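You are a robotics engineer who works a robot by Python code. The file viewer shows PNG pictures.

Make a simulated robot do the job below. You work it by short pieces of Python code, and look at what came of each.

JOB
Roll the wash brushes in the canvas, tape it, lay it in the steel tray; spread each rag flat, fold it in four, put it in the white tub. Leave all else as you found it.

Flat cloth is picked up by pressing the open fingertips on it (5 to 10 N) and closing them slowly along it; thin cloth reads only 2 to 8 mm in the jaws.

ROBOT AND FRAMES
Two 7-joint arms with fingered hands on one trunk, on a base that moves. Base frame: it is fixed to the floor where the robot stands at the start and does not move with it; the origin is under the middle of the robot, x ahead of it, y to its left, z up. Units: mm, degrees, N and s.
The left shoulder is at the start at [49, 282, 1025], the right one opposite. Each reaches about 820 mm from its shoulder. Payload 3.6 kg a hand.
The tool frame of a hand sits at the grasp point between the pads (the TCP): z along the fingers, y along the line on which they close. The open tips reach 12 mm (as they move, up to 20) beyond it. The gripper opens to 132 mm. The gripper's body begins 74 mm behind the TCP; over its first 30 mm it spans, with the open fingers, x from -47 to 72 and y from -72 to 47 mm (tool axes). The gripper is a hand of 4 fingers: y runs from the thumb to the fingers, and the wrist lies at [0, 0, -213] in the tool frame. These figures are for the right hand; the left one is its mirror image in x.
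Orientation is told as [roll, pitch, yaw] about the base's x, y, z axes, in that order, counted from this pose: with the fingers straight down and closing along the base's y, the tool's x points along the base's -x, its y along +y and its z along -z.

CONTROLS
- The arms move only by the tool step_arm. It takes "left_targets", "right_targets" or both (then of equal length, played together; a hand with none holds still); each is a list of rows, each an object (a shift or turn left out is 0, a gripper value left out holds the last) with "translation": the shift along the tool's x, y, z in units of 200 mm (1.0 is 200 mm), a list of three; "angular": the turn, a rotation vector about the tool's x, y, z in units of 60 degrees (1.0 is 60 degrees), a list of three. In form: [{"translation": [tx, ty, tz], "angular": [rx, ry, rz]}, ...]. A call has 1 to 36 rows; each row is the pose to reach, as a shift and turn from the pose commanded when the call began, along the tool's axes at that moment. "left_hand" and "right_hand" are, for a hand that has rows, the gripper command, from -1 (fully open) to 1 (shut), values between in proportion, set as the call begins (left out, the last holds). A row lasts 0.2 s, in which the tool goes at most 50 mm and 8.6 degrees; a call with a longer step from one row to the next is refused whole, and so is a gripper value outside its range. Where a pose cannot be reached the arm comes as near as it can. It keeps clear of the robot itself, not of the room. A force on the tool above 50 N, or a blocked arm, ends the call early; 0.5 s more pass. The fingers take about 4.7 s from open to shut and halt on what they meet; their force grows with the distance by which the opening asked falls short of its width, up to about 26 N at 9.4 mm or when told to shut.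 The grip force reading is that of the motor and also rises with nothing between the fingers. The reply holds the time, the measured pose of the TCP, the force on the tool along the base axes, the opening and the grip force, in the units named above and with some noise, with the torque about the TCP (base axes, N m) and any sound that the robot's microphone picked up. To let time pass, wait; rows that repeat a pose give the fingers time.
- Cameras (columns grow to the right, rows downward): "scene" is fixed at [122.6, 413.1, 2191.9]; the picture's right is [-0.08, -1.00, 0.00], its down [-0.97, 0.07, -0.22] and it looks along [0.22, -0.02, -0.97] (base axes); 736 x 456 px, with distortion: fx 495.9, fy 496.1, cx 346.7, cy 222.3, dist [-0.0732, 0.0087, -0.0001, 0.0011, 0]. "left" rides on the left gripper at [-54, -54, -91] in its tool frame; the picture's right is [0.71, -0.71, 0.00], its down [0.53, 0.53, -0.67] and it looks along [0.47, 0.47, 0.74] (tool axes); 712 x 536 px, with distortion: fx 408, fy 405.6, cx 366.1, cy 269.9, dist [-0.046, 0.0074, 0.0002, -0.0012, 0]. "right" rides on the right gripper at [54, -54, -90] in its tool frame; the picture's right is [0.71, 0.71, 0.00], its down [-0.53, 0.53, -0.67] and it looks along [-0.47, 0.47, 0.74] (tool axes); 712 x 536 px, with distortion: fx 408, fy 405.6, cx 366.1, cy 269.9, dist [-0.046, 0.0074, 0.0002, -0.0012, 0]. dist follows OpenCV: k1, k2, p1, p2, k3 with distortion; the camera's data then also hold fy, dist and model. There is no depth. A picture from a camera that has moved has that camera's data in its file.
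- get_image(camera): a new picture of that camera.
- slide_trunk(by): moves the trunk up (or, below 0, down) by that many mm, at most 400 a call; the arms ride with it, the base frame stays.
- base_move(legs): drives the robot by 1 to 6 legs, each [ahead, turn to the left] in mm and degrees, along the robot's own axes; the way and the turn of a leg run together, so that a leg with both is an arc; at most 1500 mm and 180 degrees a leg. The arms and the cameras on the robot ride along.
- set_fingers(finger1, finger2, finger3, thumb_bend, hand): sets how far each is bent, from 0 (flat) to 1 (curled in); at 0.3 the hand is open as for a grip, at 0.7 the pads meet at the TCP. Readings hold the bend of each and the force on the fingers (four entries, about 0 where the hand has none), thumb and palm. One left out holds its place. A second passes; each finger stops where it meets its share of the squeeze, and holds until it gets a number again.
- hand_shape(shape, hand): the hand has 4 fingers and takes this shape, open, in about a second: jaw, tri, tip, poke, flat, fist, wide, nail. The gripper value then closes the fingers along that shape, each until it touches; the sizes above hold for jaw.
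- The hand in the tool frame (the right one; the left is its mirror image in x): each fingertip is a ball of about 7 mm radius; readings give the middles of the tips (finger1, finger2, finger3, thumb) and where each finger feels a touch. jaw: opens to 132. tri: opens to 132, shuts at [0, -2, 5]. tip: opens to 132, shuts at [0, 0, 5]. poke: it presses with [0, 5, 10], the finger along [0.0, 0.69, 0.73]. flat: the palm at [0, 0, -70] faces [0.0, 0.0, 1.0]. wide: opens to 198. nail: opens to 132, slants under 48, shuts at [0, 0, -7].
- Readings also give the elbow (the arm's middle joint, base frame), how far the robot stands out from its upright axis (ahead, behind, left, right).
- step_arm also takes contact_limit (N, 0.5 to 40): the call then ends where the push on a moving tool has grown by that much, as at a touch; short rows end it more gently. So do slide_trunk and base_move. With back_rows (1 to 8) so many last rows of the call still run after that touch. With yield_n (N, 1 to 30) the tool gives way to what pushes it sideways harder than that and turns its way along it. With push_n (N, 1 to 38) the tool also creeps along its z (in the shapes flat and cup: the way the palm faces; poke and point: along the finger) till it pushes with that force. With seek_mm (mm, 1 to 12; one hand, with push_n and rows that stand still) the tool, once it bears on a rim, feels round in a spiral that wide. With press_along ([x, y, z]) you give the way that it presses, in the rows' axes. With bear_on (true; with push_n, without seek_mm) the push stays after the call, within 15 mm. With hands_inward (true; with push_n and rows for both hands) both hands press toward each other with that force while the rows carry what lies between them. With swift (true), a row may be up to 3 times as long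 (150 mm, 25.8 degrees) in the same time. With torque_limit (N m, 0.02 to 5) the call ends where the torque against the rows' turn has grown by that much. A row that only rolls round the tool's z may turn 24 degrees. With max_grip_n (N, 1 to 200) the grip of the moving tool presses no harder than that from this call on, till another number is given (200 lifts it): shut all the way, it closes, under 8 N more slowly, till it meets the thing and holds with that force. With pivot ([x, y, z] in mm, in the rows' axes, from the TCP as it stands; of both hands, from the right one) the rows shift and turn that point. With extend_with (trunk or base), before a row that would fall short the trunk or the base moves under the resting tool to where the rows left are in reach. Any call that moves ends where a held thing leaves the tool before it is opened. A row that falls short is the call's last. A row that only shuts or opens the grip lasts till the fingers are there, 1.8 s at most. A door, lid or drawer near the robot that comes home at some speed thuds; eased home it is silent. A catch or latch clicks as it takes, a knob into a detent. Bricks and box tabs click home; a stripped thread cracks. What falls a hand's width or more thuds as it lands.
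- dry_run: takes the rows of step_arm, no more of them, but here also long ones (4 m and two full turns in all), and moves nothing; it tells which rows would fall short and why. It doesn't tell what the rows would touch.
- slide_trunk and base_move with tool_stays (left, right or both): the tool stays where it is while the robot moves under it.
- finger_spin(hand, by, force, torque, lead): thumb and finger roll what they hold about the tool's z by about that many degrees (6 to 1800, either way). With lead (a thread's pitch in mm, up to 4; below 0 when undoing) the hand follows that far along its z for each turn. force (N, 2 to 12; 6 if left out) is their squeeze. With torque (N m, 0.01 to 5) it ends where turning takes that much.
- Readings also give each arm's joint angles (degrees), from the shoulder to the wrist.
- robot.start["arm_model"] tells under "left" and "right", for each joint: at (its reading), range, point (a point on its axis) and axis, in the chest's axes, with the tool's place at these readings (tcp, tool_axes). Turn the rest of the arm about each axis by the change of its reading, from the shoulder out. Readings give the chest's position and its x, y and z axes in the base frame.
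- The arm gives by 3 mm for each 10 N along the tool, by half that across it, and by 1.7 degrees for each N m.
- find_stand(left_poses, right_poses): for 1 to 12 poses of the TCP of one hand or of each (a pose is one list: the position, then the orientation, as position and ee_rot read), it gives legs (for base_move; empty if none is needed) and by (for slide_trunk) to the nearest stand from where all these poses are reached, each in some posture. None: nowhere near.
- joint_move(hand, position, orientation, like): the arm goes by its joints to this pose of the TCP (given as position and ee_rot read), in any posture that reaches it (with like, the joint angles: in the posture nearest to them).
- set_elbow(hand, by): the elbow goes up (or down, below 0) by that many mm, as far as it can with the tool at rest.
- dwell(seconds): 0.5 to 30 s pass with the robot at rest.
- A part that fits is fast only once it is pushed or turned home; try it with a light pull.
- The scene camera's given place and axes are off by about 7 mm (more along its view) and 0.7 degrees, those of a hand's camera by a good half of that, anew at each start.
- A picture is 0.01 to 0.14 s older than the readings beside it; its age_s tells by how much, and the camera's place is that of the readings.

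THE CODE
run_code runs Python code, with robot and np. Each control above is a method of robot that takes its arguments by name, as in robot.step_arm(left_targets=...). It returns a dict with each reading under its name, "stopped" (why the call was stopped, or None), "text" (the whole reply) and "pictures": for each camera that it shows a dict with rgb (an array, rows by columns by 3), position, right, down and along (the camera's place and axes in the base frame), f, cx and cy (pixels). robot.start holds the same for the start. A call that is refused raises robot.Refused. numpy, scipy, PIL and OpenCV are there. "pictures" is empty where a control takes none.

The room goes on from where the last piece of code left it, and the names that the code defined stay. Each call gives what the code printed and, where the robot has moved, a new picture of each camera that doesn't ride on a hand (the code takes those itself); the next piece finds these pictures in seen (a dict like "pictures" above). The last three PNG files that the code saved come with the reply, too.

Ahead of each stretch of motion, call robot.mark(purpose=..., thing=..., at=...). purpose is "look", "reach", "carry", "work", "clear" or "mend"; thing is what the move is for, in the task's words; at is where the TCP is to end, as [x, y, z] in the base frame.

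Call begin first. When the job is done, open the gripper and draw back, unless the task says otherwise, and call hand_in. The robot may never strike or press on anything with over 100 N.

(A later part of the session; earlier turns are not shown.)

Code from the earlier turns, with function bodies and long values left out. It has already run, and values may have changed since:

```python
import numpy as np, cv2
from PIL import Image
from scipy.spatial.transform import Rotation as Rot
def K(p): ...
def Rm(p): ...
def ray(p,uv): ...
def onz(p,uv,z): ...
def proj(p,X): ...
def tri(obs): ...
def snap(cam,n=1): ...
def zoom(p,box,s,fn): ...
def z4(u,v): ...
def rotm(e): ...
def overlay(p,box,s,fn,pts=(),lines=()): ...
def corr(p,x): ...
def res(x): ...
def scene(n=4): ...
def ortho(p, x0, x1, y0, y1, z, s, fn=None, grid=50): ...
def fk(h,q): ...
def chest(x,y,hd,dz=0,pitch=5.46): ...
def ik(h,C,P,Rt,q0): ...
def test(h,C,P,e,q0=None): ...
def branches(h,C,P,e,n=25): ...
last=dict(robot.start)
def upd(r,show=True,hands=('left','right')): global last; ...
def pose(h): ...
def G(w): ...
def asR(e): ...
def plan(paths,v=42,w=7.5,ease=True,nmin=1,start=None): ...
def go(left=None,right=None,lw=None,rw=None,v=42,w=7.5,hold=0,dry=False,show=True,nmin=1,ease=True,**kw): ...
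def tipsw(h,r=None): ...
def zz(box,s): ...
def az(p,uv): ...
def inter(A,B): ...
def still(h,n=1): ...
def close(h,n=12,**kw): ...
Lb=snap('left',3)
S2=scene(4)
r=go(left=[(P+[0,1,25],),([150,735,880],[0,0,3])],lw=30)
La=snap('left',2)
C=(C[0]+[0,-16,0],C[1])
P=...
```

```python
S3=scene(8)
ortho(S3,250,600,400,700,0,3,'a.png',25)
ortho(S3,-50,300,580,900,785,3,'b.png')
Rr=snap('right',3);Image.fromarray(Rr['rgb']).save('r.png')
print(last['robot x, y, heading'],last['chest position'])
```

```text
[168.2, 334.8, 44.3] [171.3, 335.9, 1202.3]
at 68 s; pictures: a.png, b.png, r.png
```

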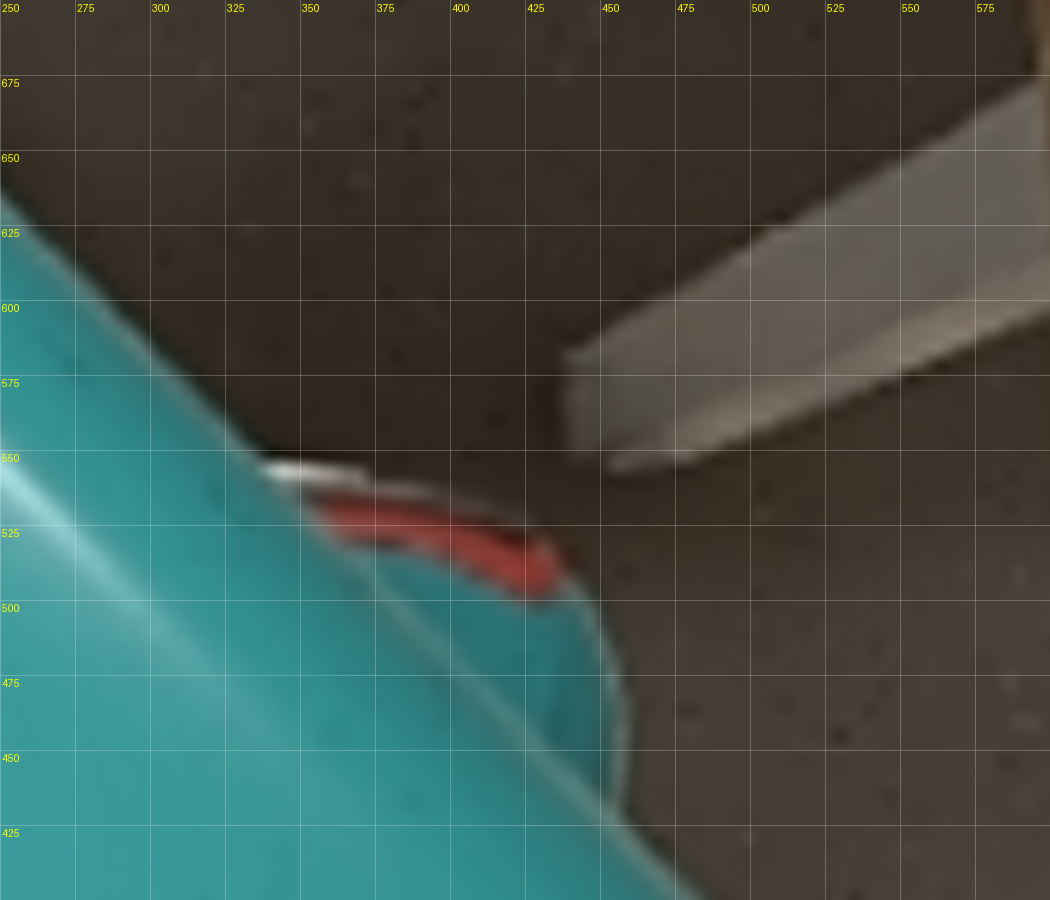

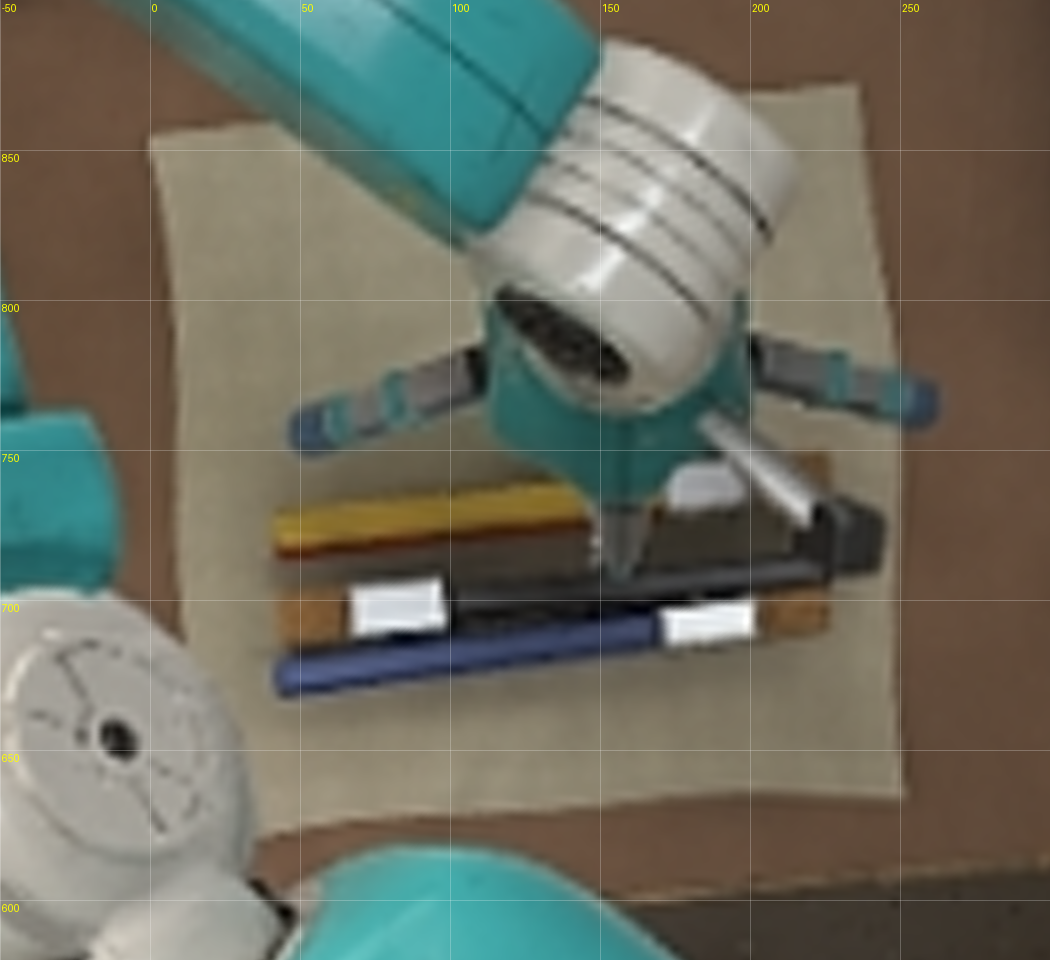

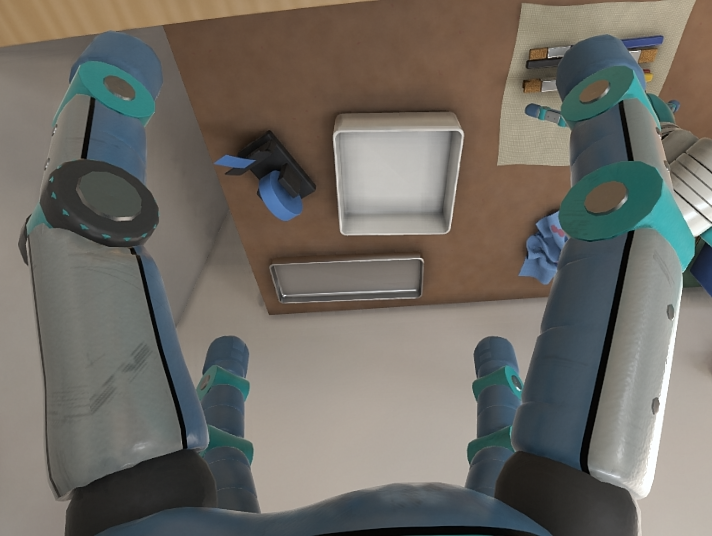

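```python
robot.mark(purpose='reach',thing='canvas',at=[27,648,795])
r=upd(robot.base_move(legs=[[-25,46],[65,0]],tool_stays='left'))
print(r['robot x, y, heading'],r['stands out'],r['chest position'])
def CC(): return (np.array(last['chest position']),np.array(last['chest axes']).T)
q=test('right',CC(),[238,660,880],[0,0,3],[80,40,-90,110,85,-65,90])
go(right=[([238,680,880],[0,0,3])],dry=True)
Rr=snap('right',3);Image.fromarray(Rr['rgb']).save('r.png')
```

```text
t 76.9 stopped: None
  left [149.2, 738.8, 879.5] [-0.1, 0.2, 3.1] F [-0.3, -0.4, -0.1] op 29.4 gf 0.0 q [74.0, 29.0, -82.0, 106.0, -105.0, 82.0, -85.0]
  right [158.8, 795.5, 1329.5] [0.4, -0.3, 90.2] F [-0.4, -0.3, -0.3] op 131.9 gf 0.0 q [127.0, 14.0, -62.0, 43.0, 110.0, -116.0, -26.0]
[202.3, 379.7, 89.9] [500.0, 260.0, 390.0, 350.0] [201.9, 382.9, 1202.4]
right [238, 660, 880] [0, 0, 3] err 0.0 [ 84.  25. -94. 117.  75. -73. 108.] elb [ 503.  732. 1184.]
rows 13 right hand would fall short: row 7, 8, 9, 10, 11, 12, 13 (row 7: the arm would meet the other arm; short by 23.0 mm and 4.0 degrees; another posture of the arm reaches the last pose; with extend_with the robot looks for a place from which the rows are in reach)
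right fingertips at the last pose, as now bent (base frame): [[166.0, 675.0, 876.0], [234.0, 751.0, 876.0], [310.0, 683.0, 876.0], [241.0, 606.0, 876.0]]
at 77 s; pictures: scene, r.png
```

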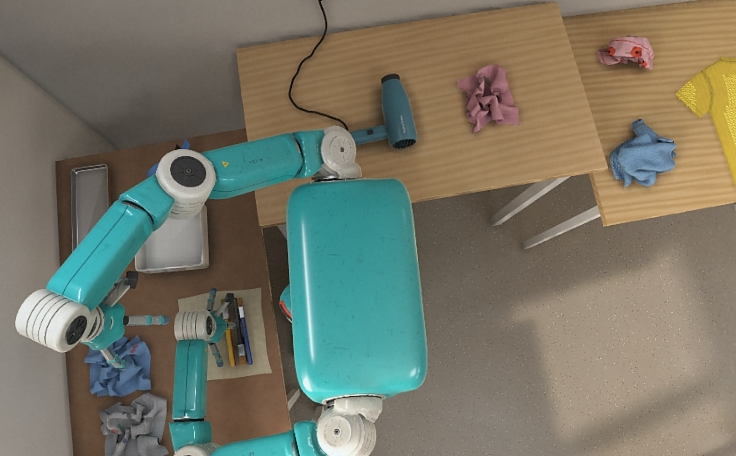

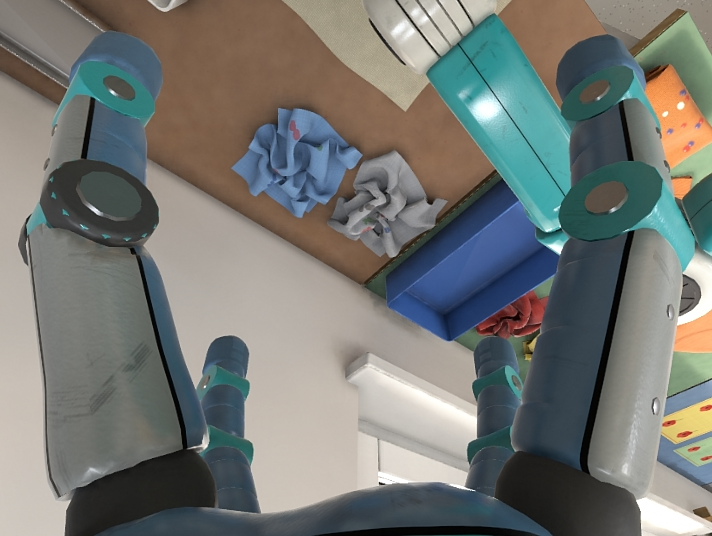

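```python
Rr=snap('right',8); zoom(Rr,(450,260,570,380),8,'a.png')
S4=scene(6); ortho(S4,-50,300,580,900,782,3,'b.png')
upd(robot.hand_shape(shape='tip',hand='right'),show=False)
go(left=[([60,690,860],[0,0,3]),([28,648,830],),([28,648,792],)],right=[([260,730,1000],[0,0,20]),([238,660,830],[0,0,3]),([238,660,792],)],dry=True)
go(left=[([60,690,860],[0,0,3]),([28,648,830],),([28,648,792],)],right=[([300,730,1000],[0,0,20]),([238,660,830],[0,0,13]),([238,660,792],)],dry=True)
```

```text
rows 16 every row is in reach
left fingertips at the last pose, as now bent (base frame): [[125.0, 652.0, 801.0], [28.0, 669.0, 788.0], [-64.0, 644.0, 799.0], [30.0, 627.0, 787.0]]
right fingertips at the last pose, as now bent (base frame): [[145.0, 654.0, 801.0], [235.0, 731.0, 789.0], [331.0, 663.0, 800.0], [242.0, 586.0, 788.0]]
rows 16 every row is in reach
left fingertips at the last pose, as now bent (base frame): [[125.0, 652.0, 801.0], [28.0, 669.0, 788.0], [-64.0, 644.0, 799.0], [30.0, 627.0, 787.0]]
right fingertips at the last pose, as now bent (base frame): [[147.0, 638.0, 800.0], [222.0, 729.0, 789.0], [329.0, 679.0, 800.0], [254.0, 588.0, 788.0]]
at 78 s; pictures: scene, a.png, b.png
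```

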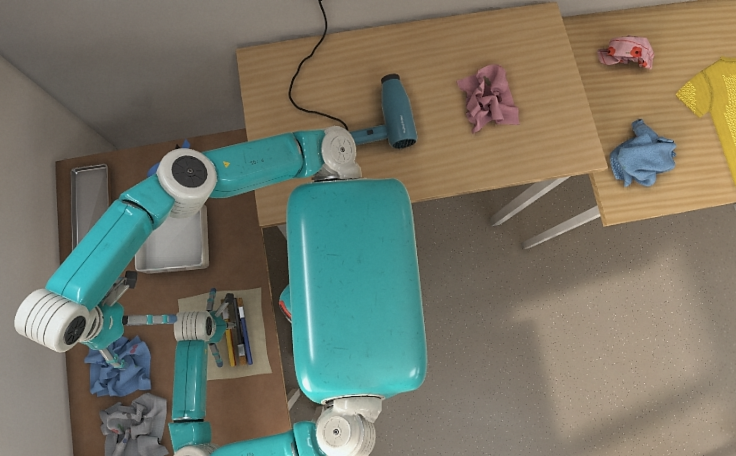

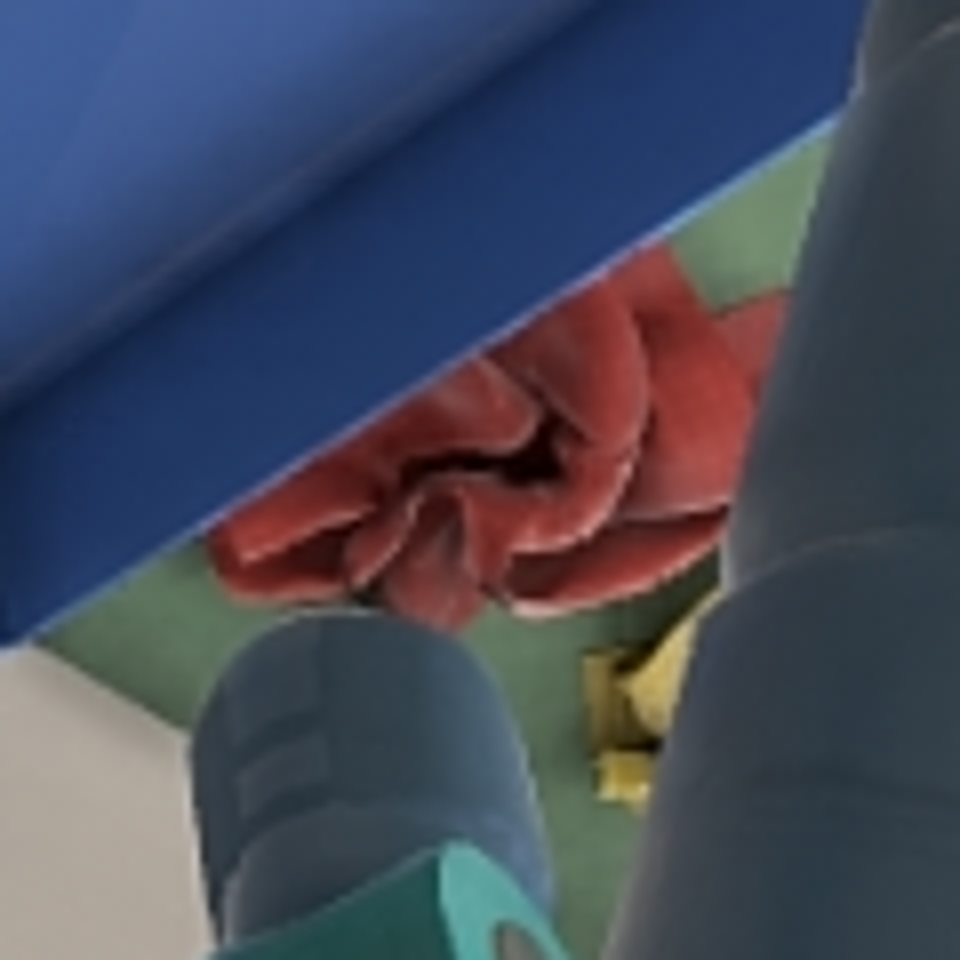

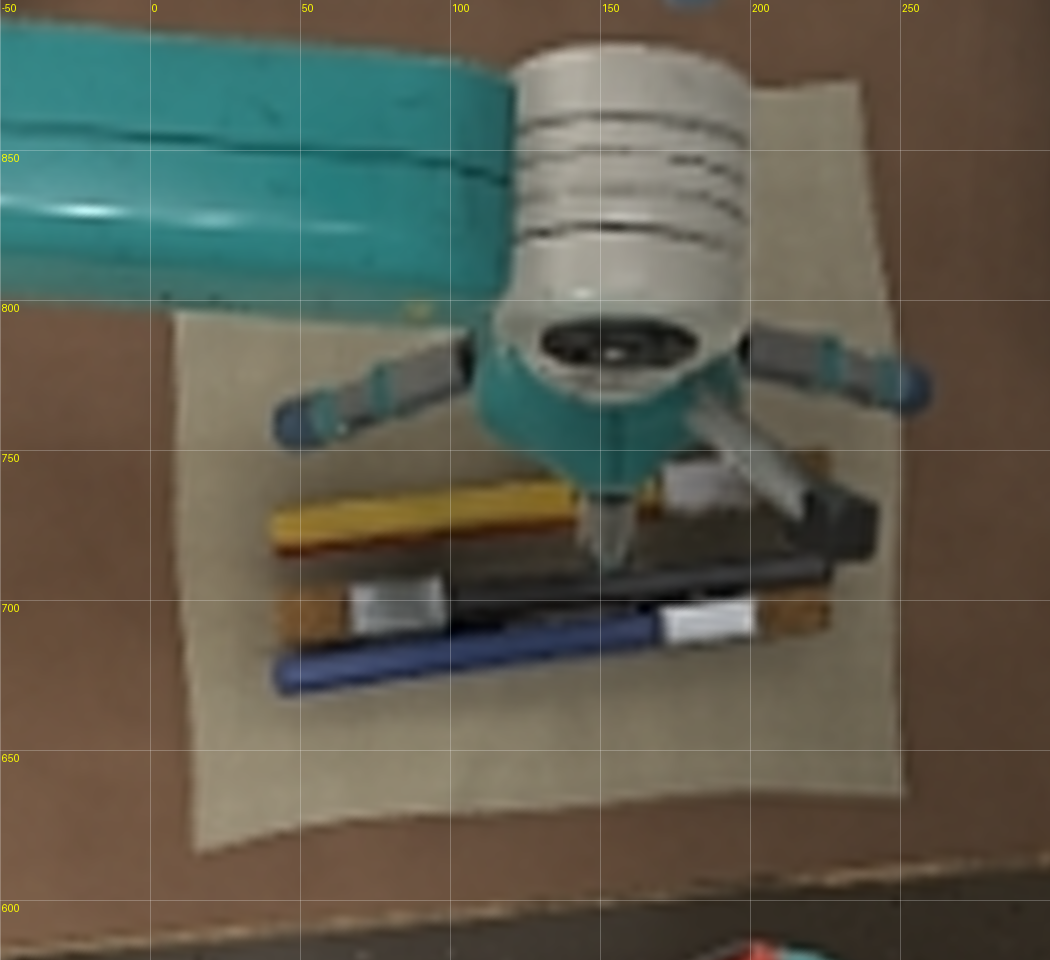

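```python
robot.mark(purpose='reach',thing='canvas near corners',at=[28,641,793])
r=go(left=[([50,690,870],[0,0,8]),([29,645,835],[0,0,10]),([29,642,812],)],right=[([290,730,1010],[0,0,25]),([240,662,850],[0,0,10]),([238,658,812],)],lw=26,rw=26,nmin=20)
La=snap('left',3);Ra=snap('right',3)
def two(A,B,fn):
    W=Image.new('RGB',(A.width+B.width,max(A.height,B.height)));W.paste(A,(0,0));W.paste(B,(A.width,0));W.save(fn)
def both(fn='l.png',n=2,s=1.2):
    global La,Ra
    La=snap('left',n);Ra=snap('right',n)
    two(*[Image.fromarray(q['rgb']).resize((int(712*s),int(536*s)),Image.BICUBIC) for q in(La,Ra)],fn)
both()
two(ortho(La,-30,130,580,720,782,5,None,10),ortho(Ra,140,300,580,720,782,5,None,10),'c.png')
```

```text
t 82.9 stopped: None
  left [29.2, 641.9, 812.5] [-0.1, 0.0, 9.4] F [-0.2, -0.1, 0.3] op 25.2 gf 0.0 q [58.0, 48.0, -91.0, 130.0, -125.0, 77.0, -72.0]
  right [238.2, 657.5, 814.3] [0.1, 0.0, 9.8] F [-0.2, 0.3, -0.5] op 25.2 gf 0.1 q [87.0, 19.0, -108.0, 111.0, 72.0, -59.0, 105.0]
  > left joints allow a turn about the tool's z of: [160.0, -280.0]
  > right joints allow a turn about the tool's z of: [110.0, -230.0]
at 83 s; pictures: scene, l.png, c.png
```

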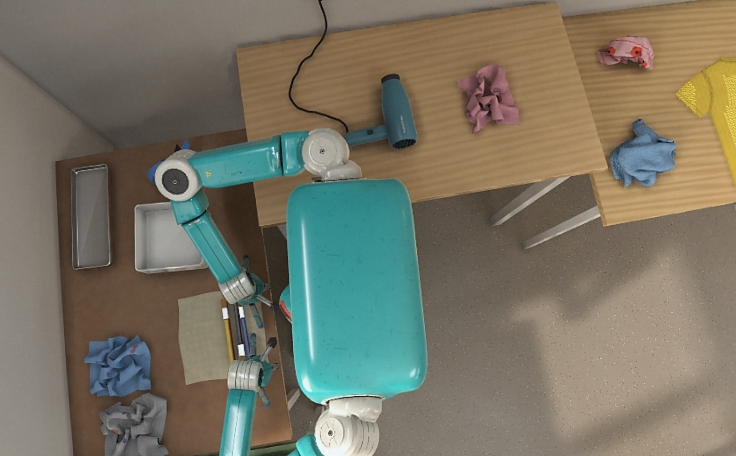

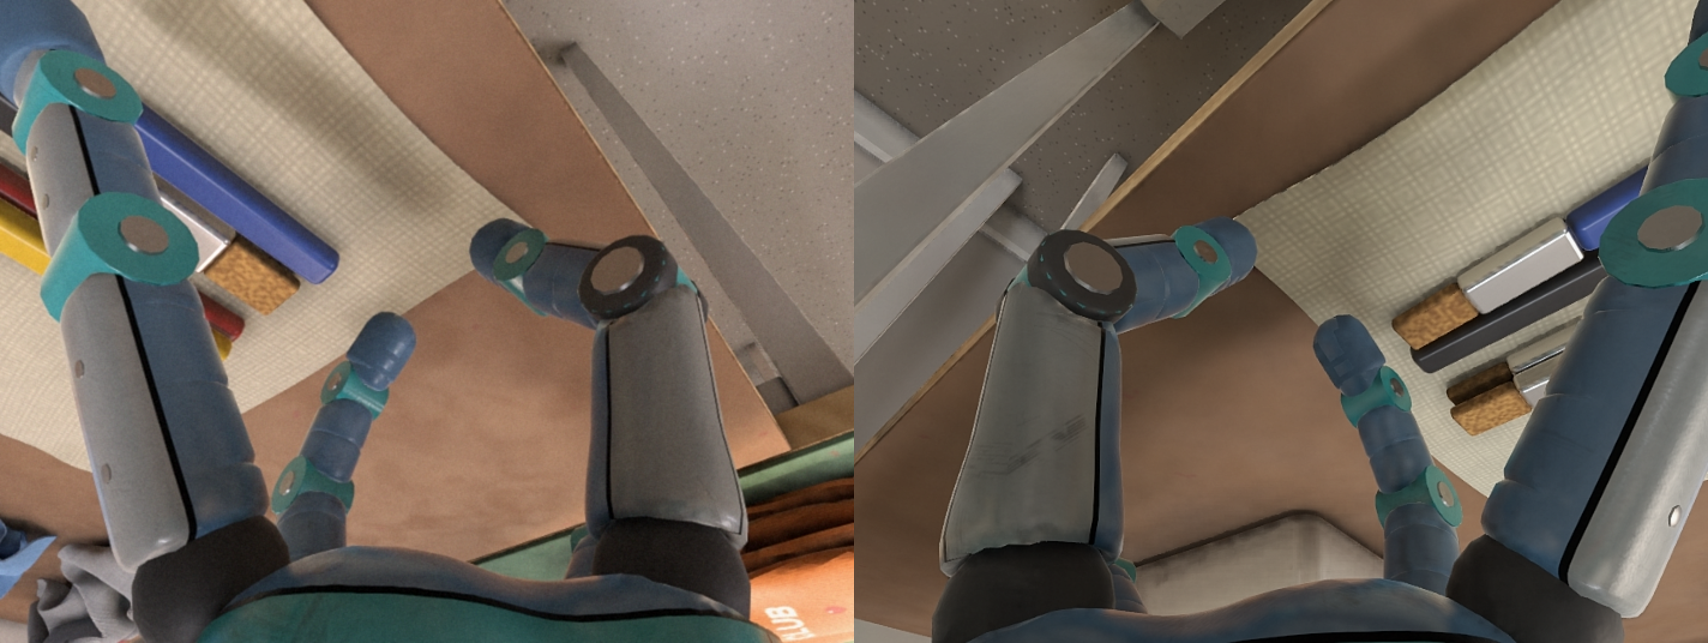

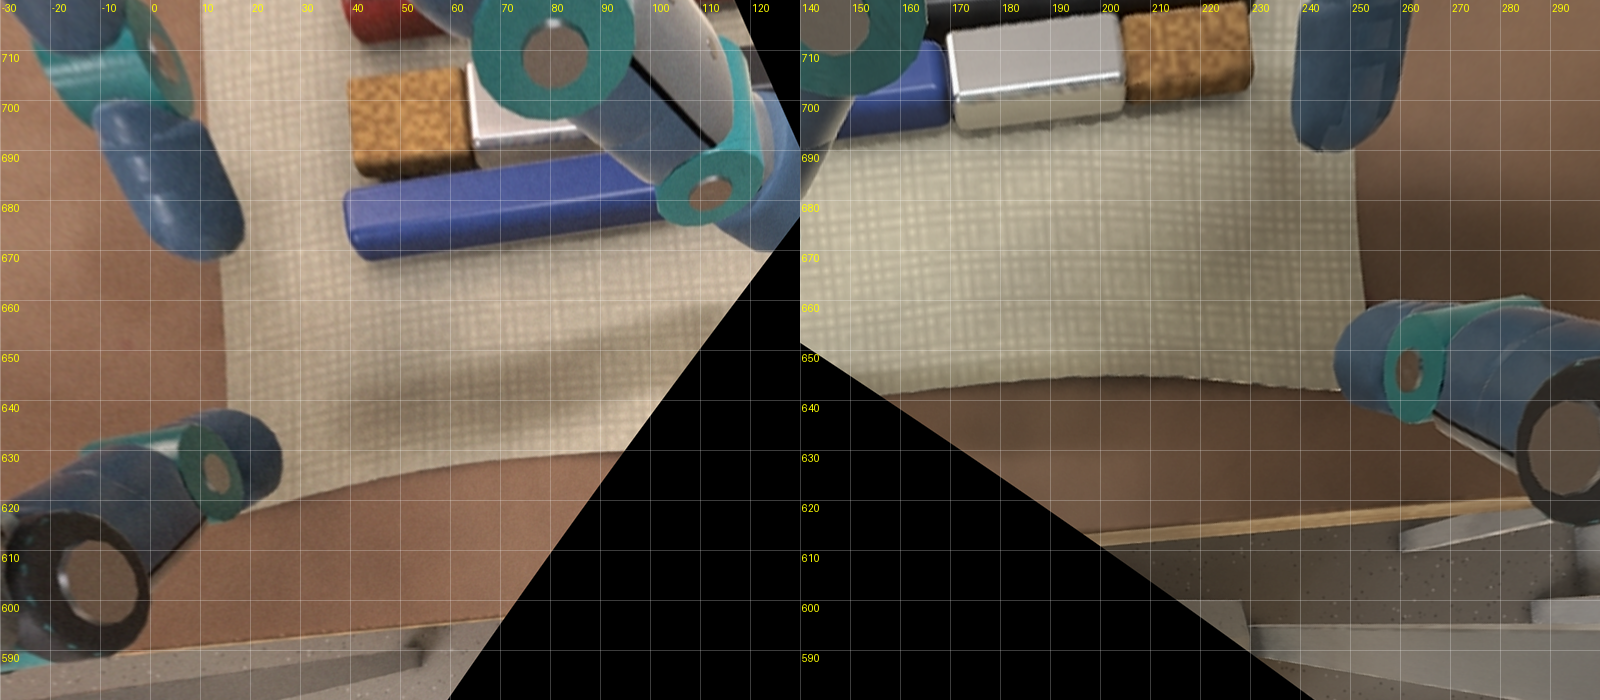

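```python
overlay(La,(270,150,500,360),4,'a.png',tipsw('left'));overlay(Ra,(230,150,460,360),4,'b.png',tipsw('right'))
print(last['left_fingertips'],last['right_fingertips'])
```

```text
[[-92.2, 0.2, -6.2], [0.0, 20.0, 5.1], [93.0, 0.5, -7.8], [0.5, -20.1, 5.8]] [[96.1, -0.4, -9.2], [0.0, 19.9, 4.9], [-97.1, 0.0, -9.4], [-0.2, -19.8, 4.9]]
at 83 s; pictures: a.png, b.png
```

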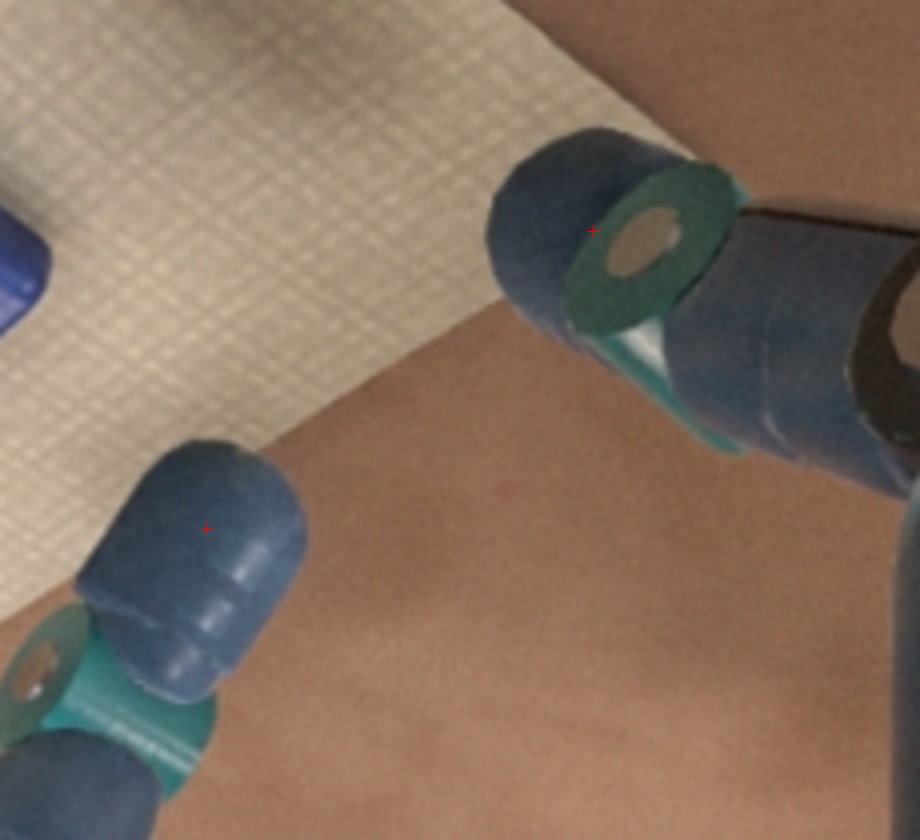

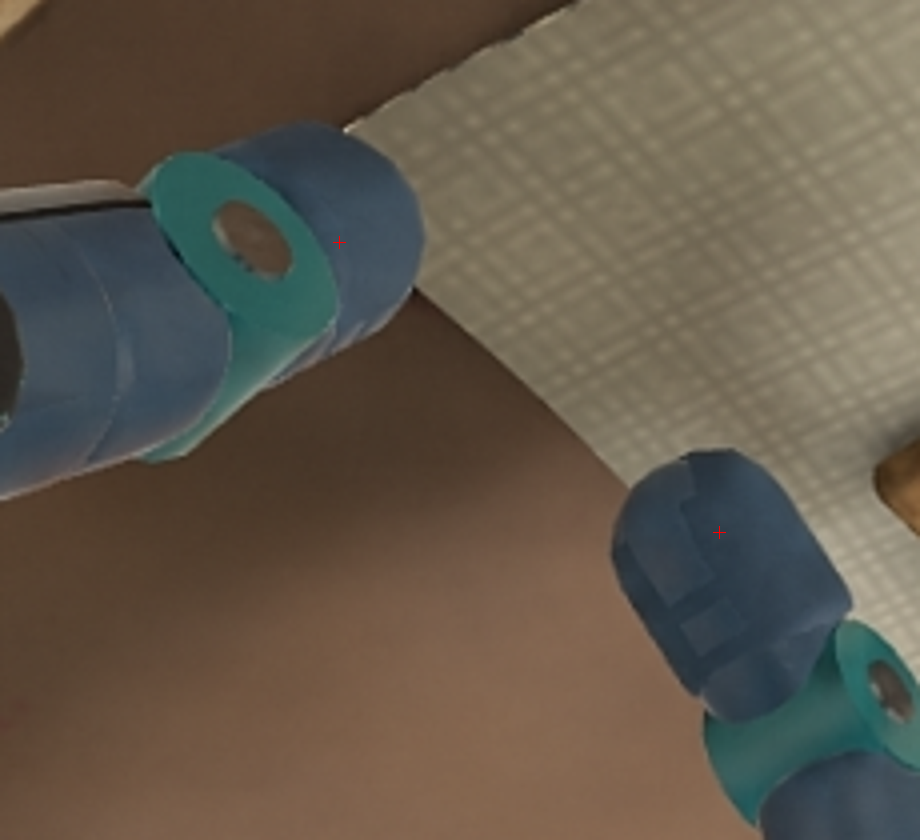

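```python
r=go(left=[([29,645,796],)],right=[([238,665.5,797],)],v=8)
def still2(n=1): return {**still('left',n),**still('right',n)}
r=upd(robot.step_arm(**still2(3),push_n=7)); print(r['left_finger forces'],r['right_finger forces'])
both('a.png')
r=upd(robot.step_arm(**still2(4),push_n=7,left_hand=1,right_hand=1,max_grip_n=20)); print(r['left_finger forces'],r['right_finger forces'],r['left_fingertips'],r['right_fingertips'])
both()
```

```text
t 84.1 stopped: None
  left [29.0, 645.1, 795.6] [-0.1, 0.0, 9.5] F [0.1, -0.4, 0.3] op 25.2 gf 0.1 q [57.0, 47.0, -92.0, 127.0, -127.0, 76.0, -73.0]
  right [237.9, 664.5, 796.8] [0.0, 0.0, 9.8] F [0.1, 0.3, 0.1] op 25.2 gf 0.0 q [85.0, 18.0, -109.0, 108.0, 71.0, -58.0, 103.0]
  > left joints allow a turn about the tool's z of: [160.0, -290.0]
  > right joints allow a turn about the tool's z of: [120.0, -230.0]
t 85.2 stopped: None
  left [29.4, 645.2, 793.4] [-0.2, -0.1, 9.4] F [-0.8, -0.3, 5.3] op 27.6 gf 0.1 q [57.0, 47.0, -92.0, 126.0, -127.0, 76.0, -73.0]
  right [237.3, 664.9, 795.9] [0.2, 0.0, 9.8] F [0.8, 0.6, 7.4] op 26.9 gf 0.1 q [84.0, 18.0, -109.0, 108.0, 71.0, -58.0, 103.0]
  > left joints allow a turn about the tool's z of: [160.0, -290.0]
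  > right joints allow a turn about the tool's z of: [120.0, -220.0]
[0.0, 0.0, 0.0, 0.1, 0.0, 0.1] [0.0, 0.1, 0.0, 0.1, 0.1, 0.0]
t 87.9 stopped: None
  left [30.0, 645.6, 794.1] [0.1, -0.2, 9.4] F [0.5, 0.1, 7.6] op 0.0 gf 20.2 q [57.0, 47.0, -92.0, 127.0, -127.0, 76.0, -73.0]
  right [237.5, 664.9, 796.3] [0.3, 0.1, 9.8] F [-0.3, 1.0, 7.5] op 0.0 gf 19.8 q [84.0, 18.0, -109.0, 108.0, 70.0, -58.0, 103.0]
  > left joints allow a turn about the tool's z of: [160.0, -290.0]
  > right joints allow a turn about the tool's z of: [120.0, -220.0]
[0.1, 0.1, 0.0, 0.0, 0.0, 0.1] [0.1, 0.0, 0.1, 0.0, 0.0, 0.1] [[-79.6, 0.0, 1.5], [0.0, 6.2, 5.9], [84.6, -0.2, -0.3], [0.1, -5.7, 4.7]] [[78.5, -0.6, 2.4], [0.4, 8.3, 4.7], [-76.0, -0.2, 3.8], [-0.1, -5.3, 4.7]]
at 88 s; pictures: scene, a.png, l.png
```

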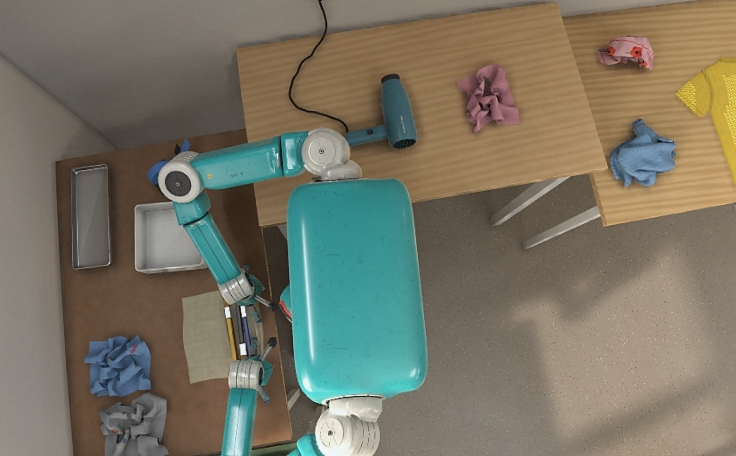

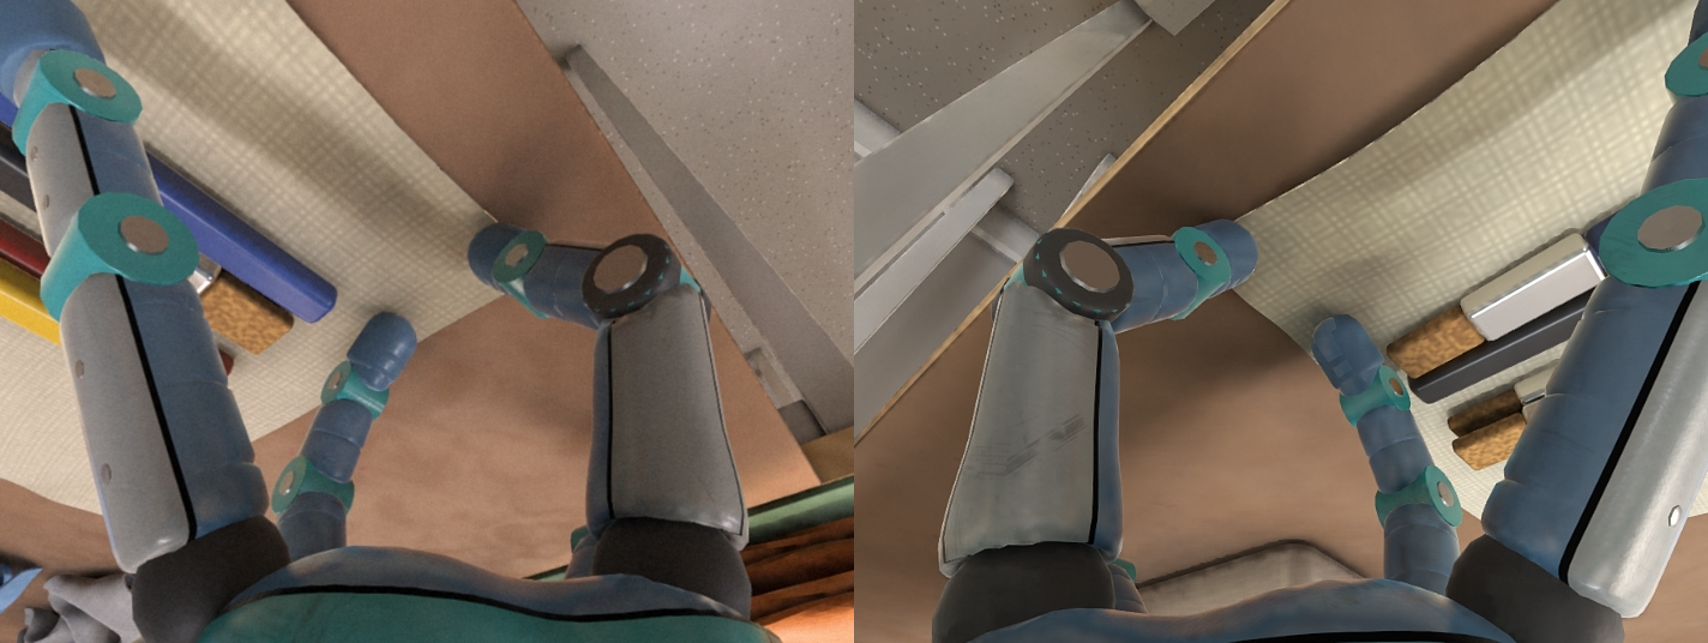

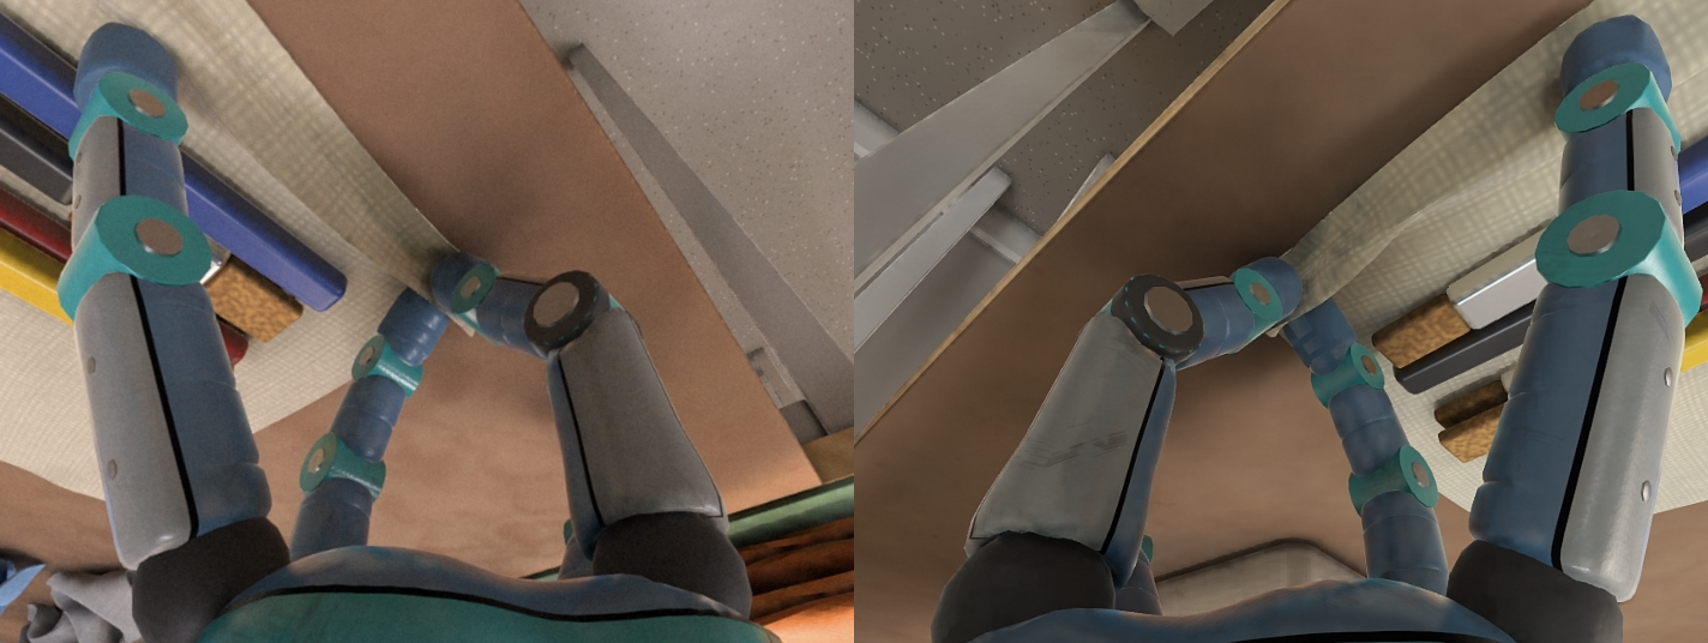

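```python
robot.mark(purpose='work',thing='canvas edge over the brushes',at=[22,760,800])
def tilt(t,yaw): # lean about the table's long axis; t>0 wrist leads (away from robot)
    ax=np.array([np.cos(np.radians(4.5)),np.sin(np.radians(4.5)),0])
    return Rot.from_rotvec(-ax*np.radians(t)).as_matrix()@rotm([0,0,yaw])
U=np.array([-np.sin(np.radians(4.5)),np.cos(np.radians(4.5)),0]); Z=np.array([0,0,1.])
PL0=np.array([30,645.6,795.]);PR0=np.array([237.5,664.9,797.5])
def pair(lst,yaw=9.6):
    return dict(left=[(PL0+U*u+Z*z,tilt(t,yaw)) for u,z,t in lst],right=[(PR0+U*u+Z*z,tilt(t,yaw)) for u,z,t in lst])
r=go(**pair([(4,14,0),(25,32,6)]),v=10)
both()
```

```text
t 89.6 stopped: None
  left [27.5, 670.4, 824.4] [-6.1, 0.7, 9.7] F [0.1, 0.1, 0.0] op 0.0 gf 19.9 q [61.0, 49.0, -87.0, 123.0, -112.0, 75.0, -82.0]
  right [236.3, 690.2, 826.8] [-6.1, 0.5, 9.7] F [-0.4, 0.1, -0.2] op 0.0 gf 20.5 q [86.0, 21.0, -104.0, 103.0, 86.0, -60.0, 88.0]
  > left joints allow a turn about the tool's z of: [100.0, -280.0]
  > right joints allow a turn about the tool's z of: [80.0, -260.0]
at 90 s; pictures: scene, l.png
```

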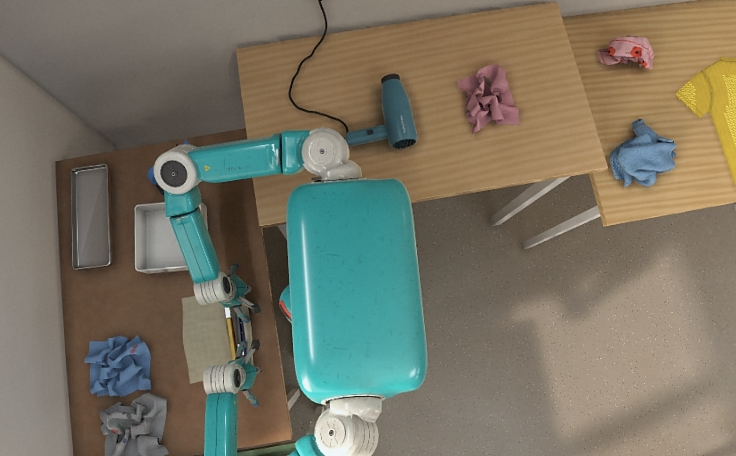

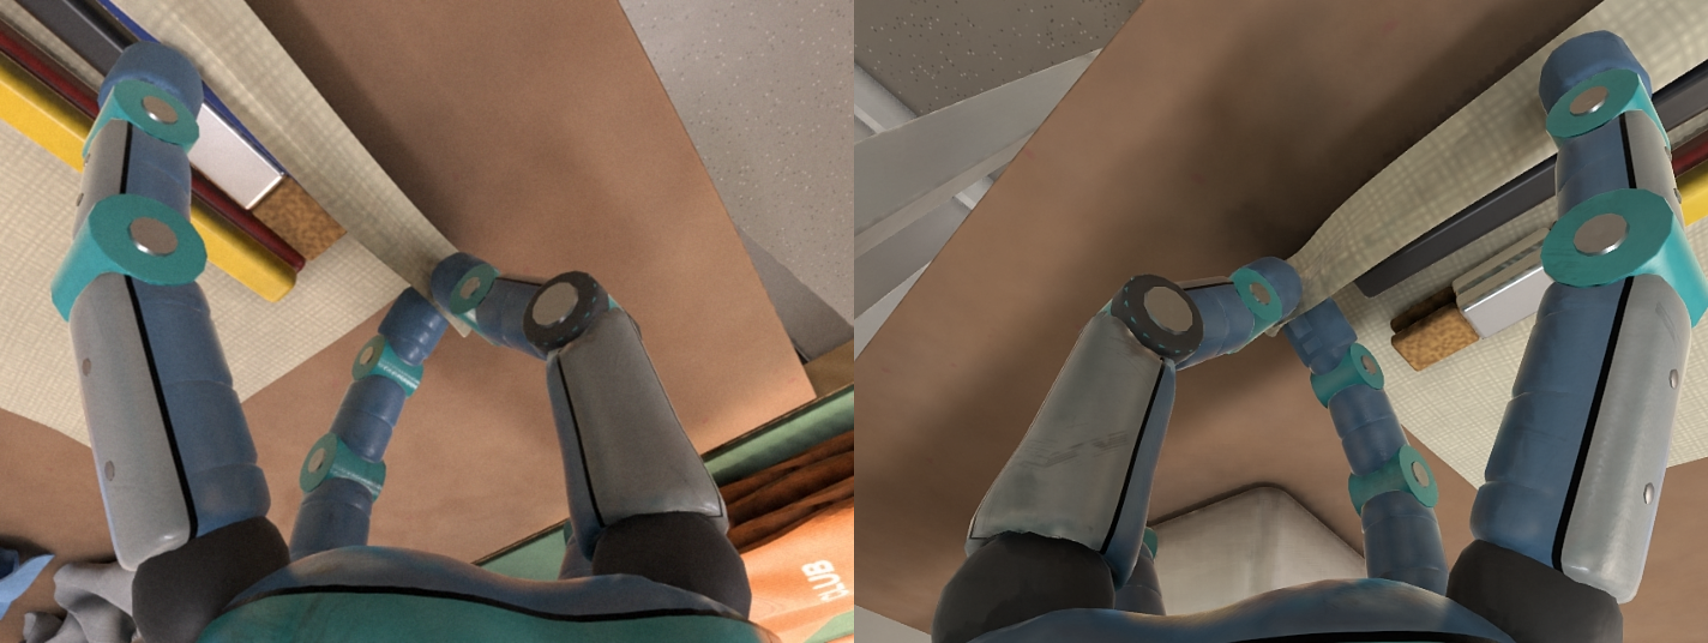

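```python
r=go(**pair([(55,40,14),(85,36,22)]),v=10)
both()
S4=scene(4); ortho(S4,-50,300,580,900,790,3,'b.png')
```

```text
t 91.7 stopped: None
  left [22.9, 730.0, 830.9] [-21.7, 2.2, 9.4] F [-0.3, -0.4, 0.0] op 0.0 gf 19.8 q [64.0, 44.0, -82.0, 98.0, -87.0, 80.0, -107.0]
  right [230.8, 749.2, 834.1] [-22.2, 1.8, 9.2] F [-0.7, 0.2, -0.3] op 0.0 gf 19.9 q [81.0, 16.0, -97.0, 73.0, 109.0, -74.0, 56.0]
  > left joints allow a turn about the tool's z of: [60.0, -280.0]
  > right joints allow a turn about the tool's z of: [140.0, -230.0]
at 92 s; pictures: scene, l.png, b.png
```

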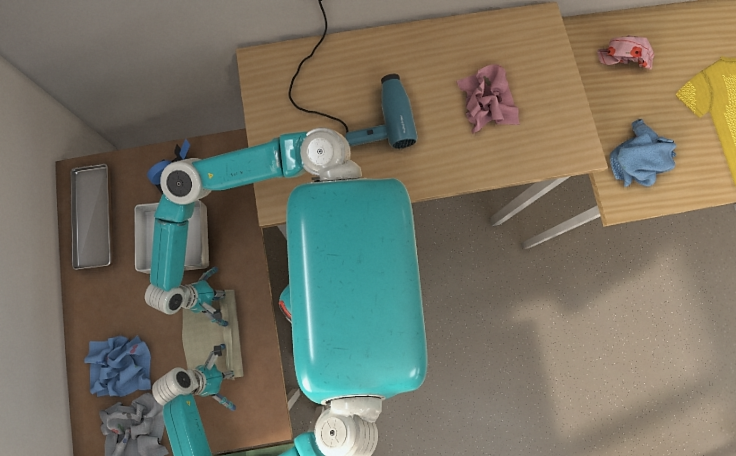

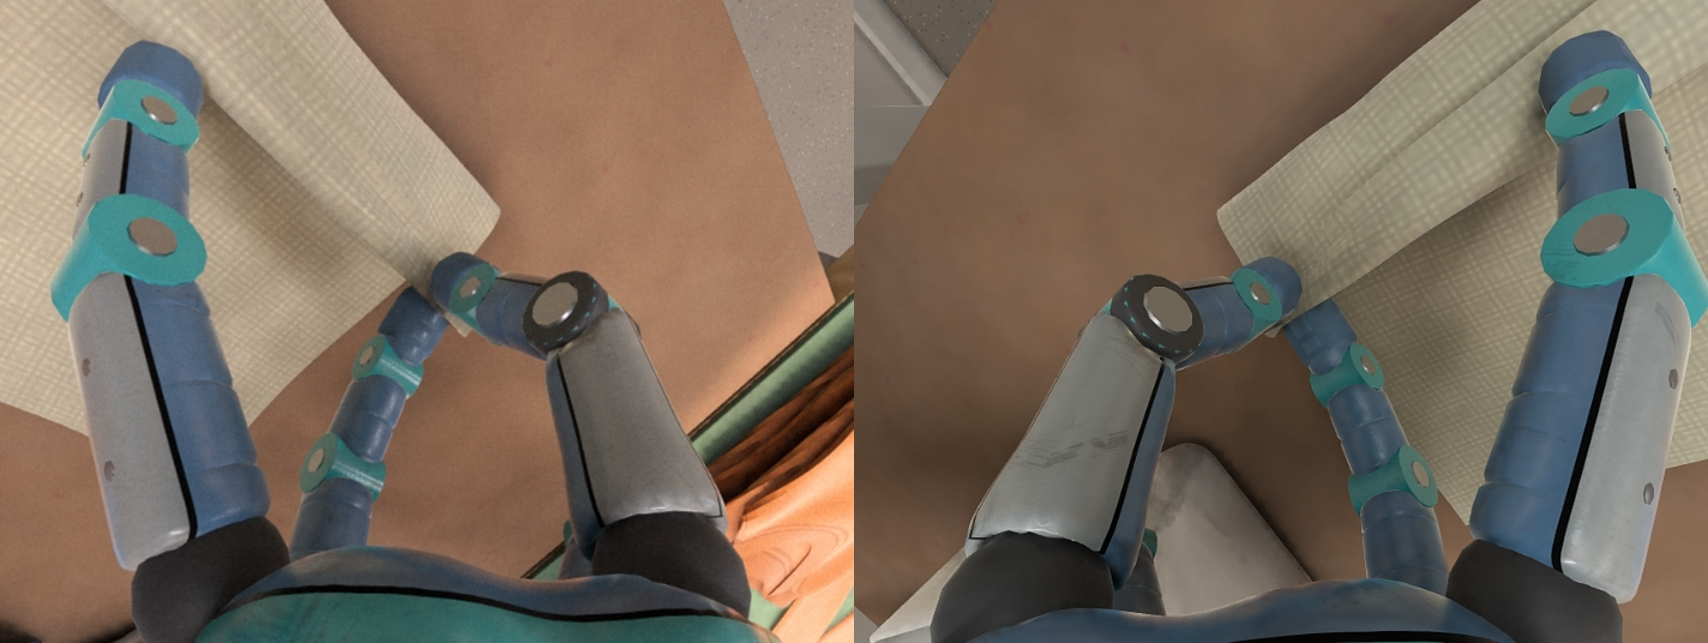

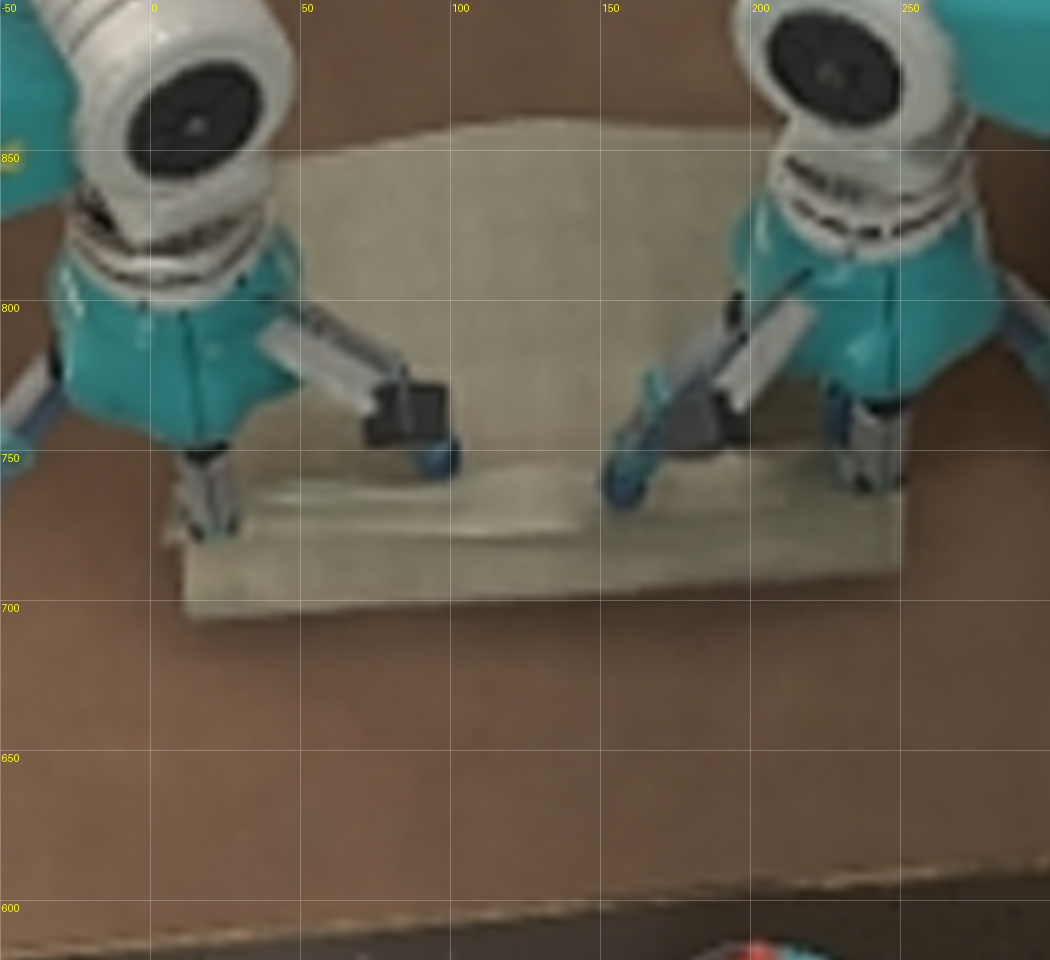

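```python
r=go(**pair([(104,27,28),(114,14,33),(112,6,35)]),v=8,contact_limit=5)
both()
S4=scene(4); ortho(S4,-50,300,580,900,790,3,'b.png')
print(np.array(tipsw('left')),np.array(tipsw('right')))
```

```text
t 94.1 stopped: None
  left [21.5, 757.2, 801.1] [-35.0, 2.7, 8.4] F [-0.1, -0.2, 0.1] op 0.0 gf 19.9 q [62.0, 34.0, -82.0, 71.0, -76.0, 89.0, -125.0]
  right [228.2, 777.2, 802.9] [-34.6, 3.2, 8.6] F [-1.3, 0.2, -0.1] op 0.0 gf 20.0 q [75.0, -0.0, -94.0, 32.0, 116.0, -91.0, 32.0]
  > left joints allow a turn about the tool's z of: [40.0, -320.0]
  > right joints allow a turn about the tool's z of: [140.0, -200.0]
[[ 96.4 766.2 794.6]
 [ 21.  758.5 793.6]
 [-62.1 744.9 805.4]
 [ 22.5 749.9 800.5]] [[154.1 763.3 804.7]
 [226.7 781.2 794.4]
 [303.4 786.2 795.6]
 [229.3 770.3 802. ]]
at 94 s; pictures: scene, l.png, b.png
```

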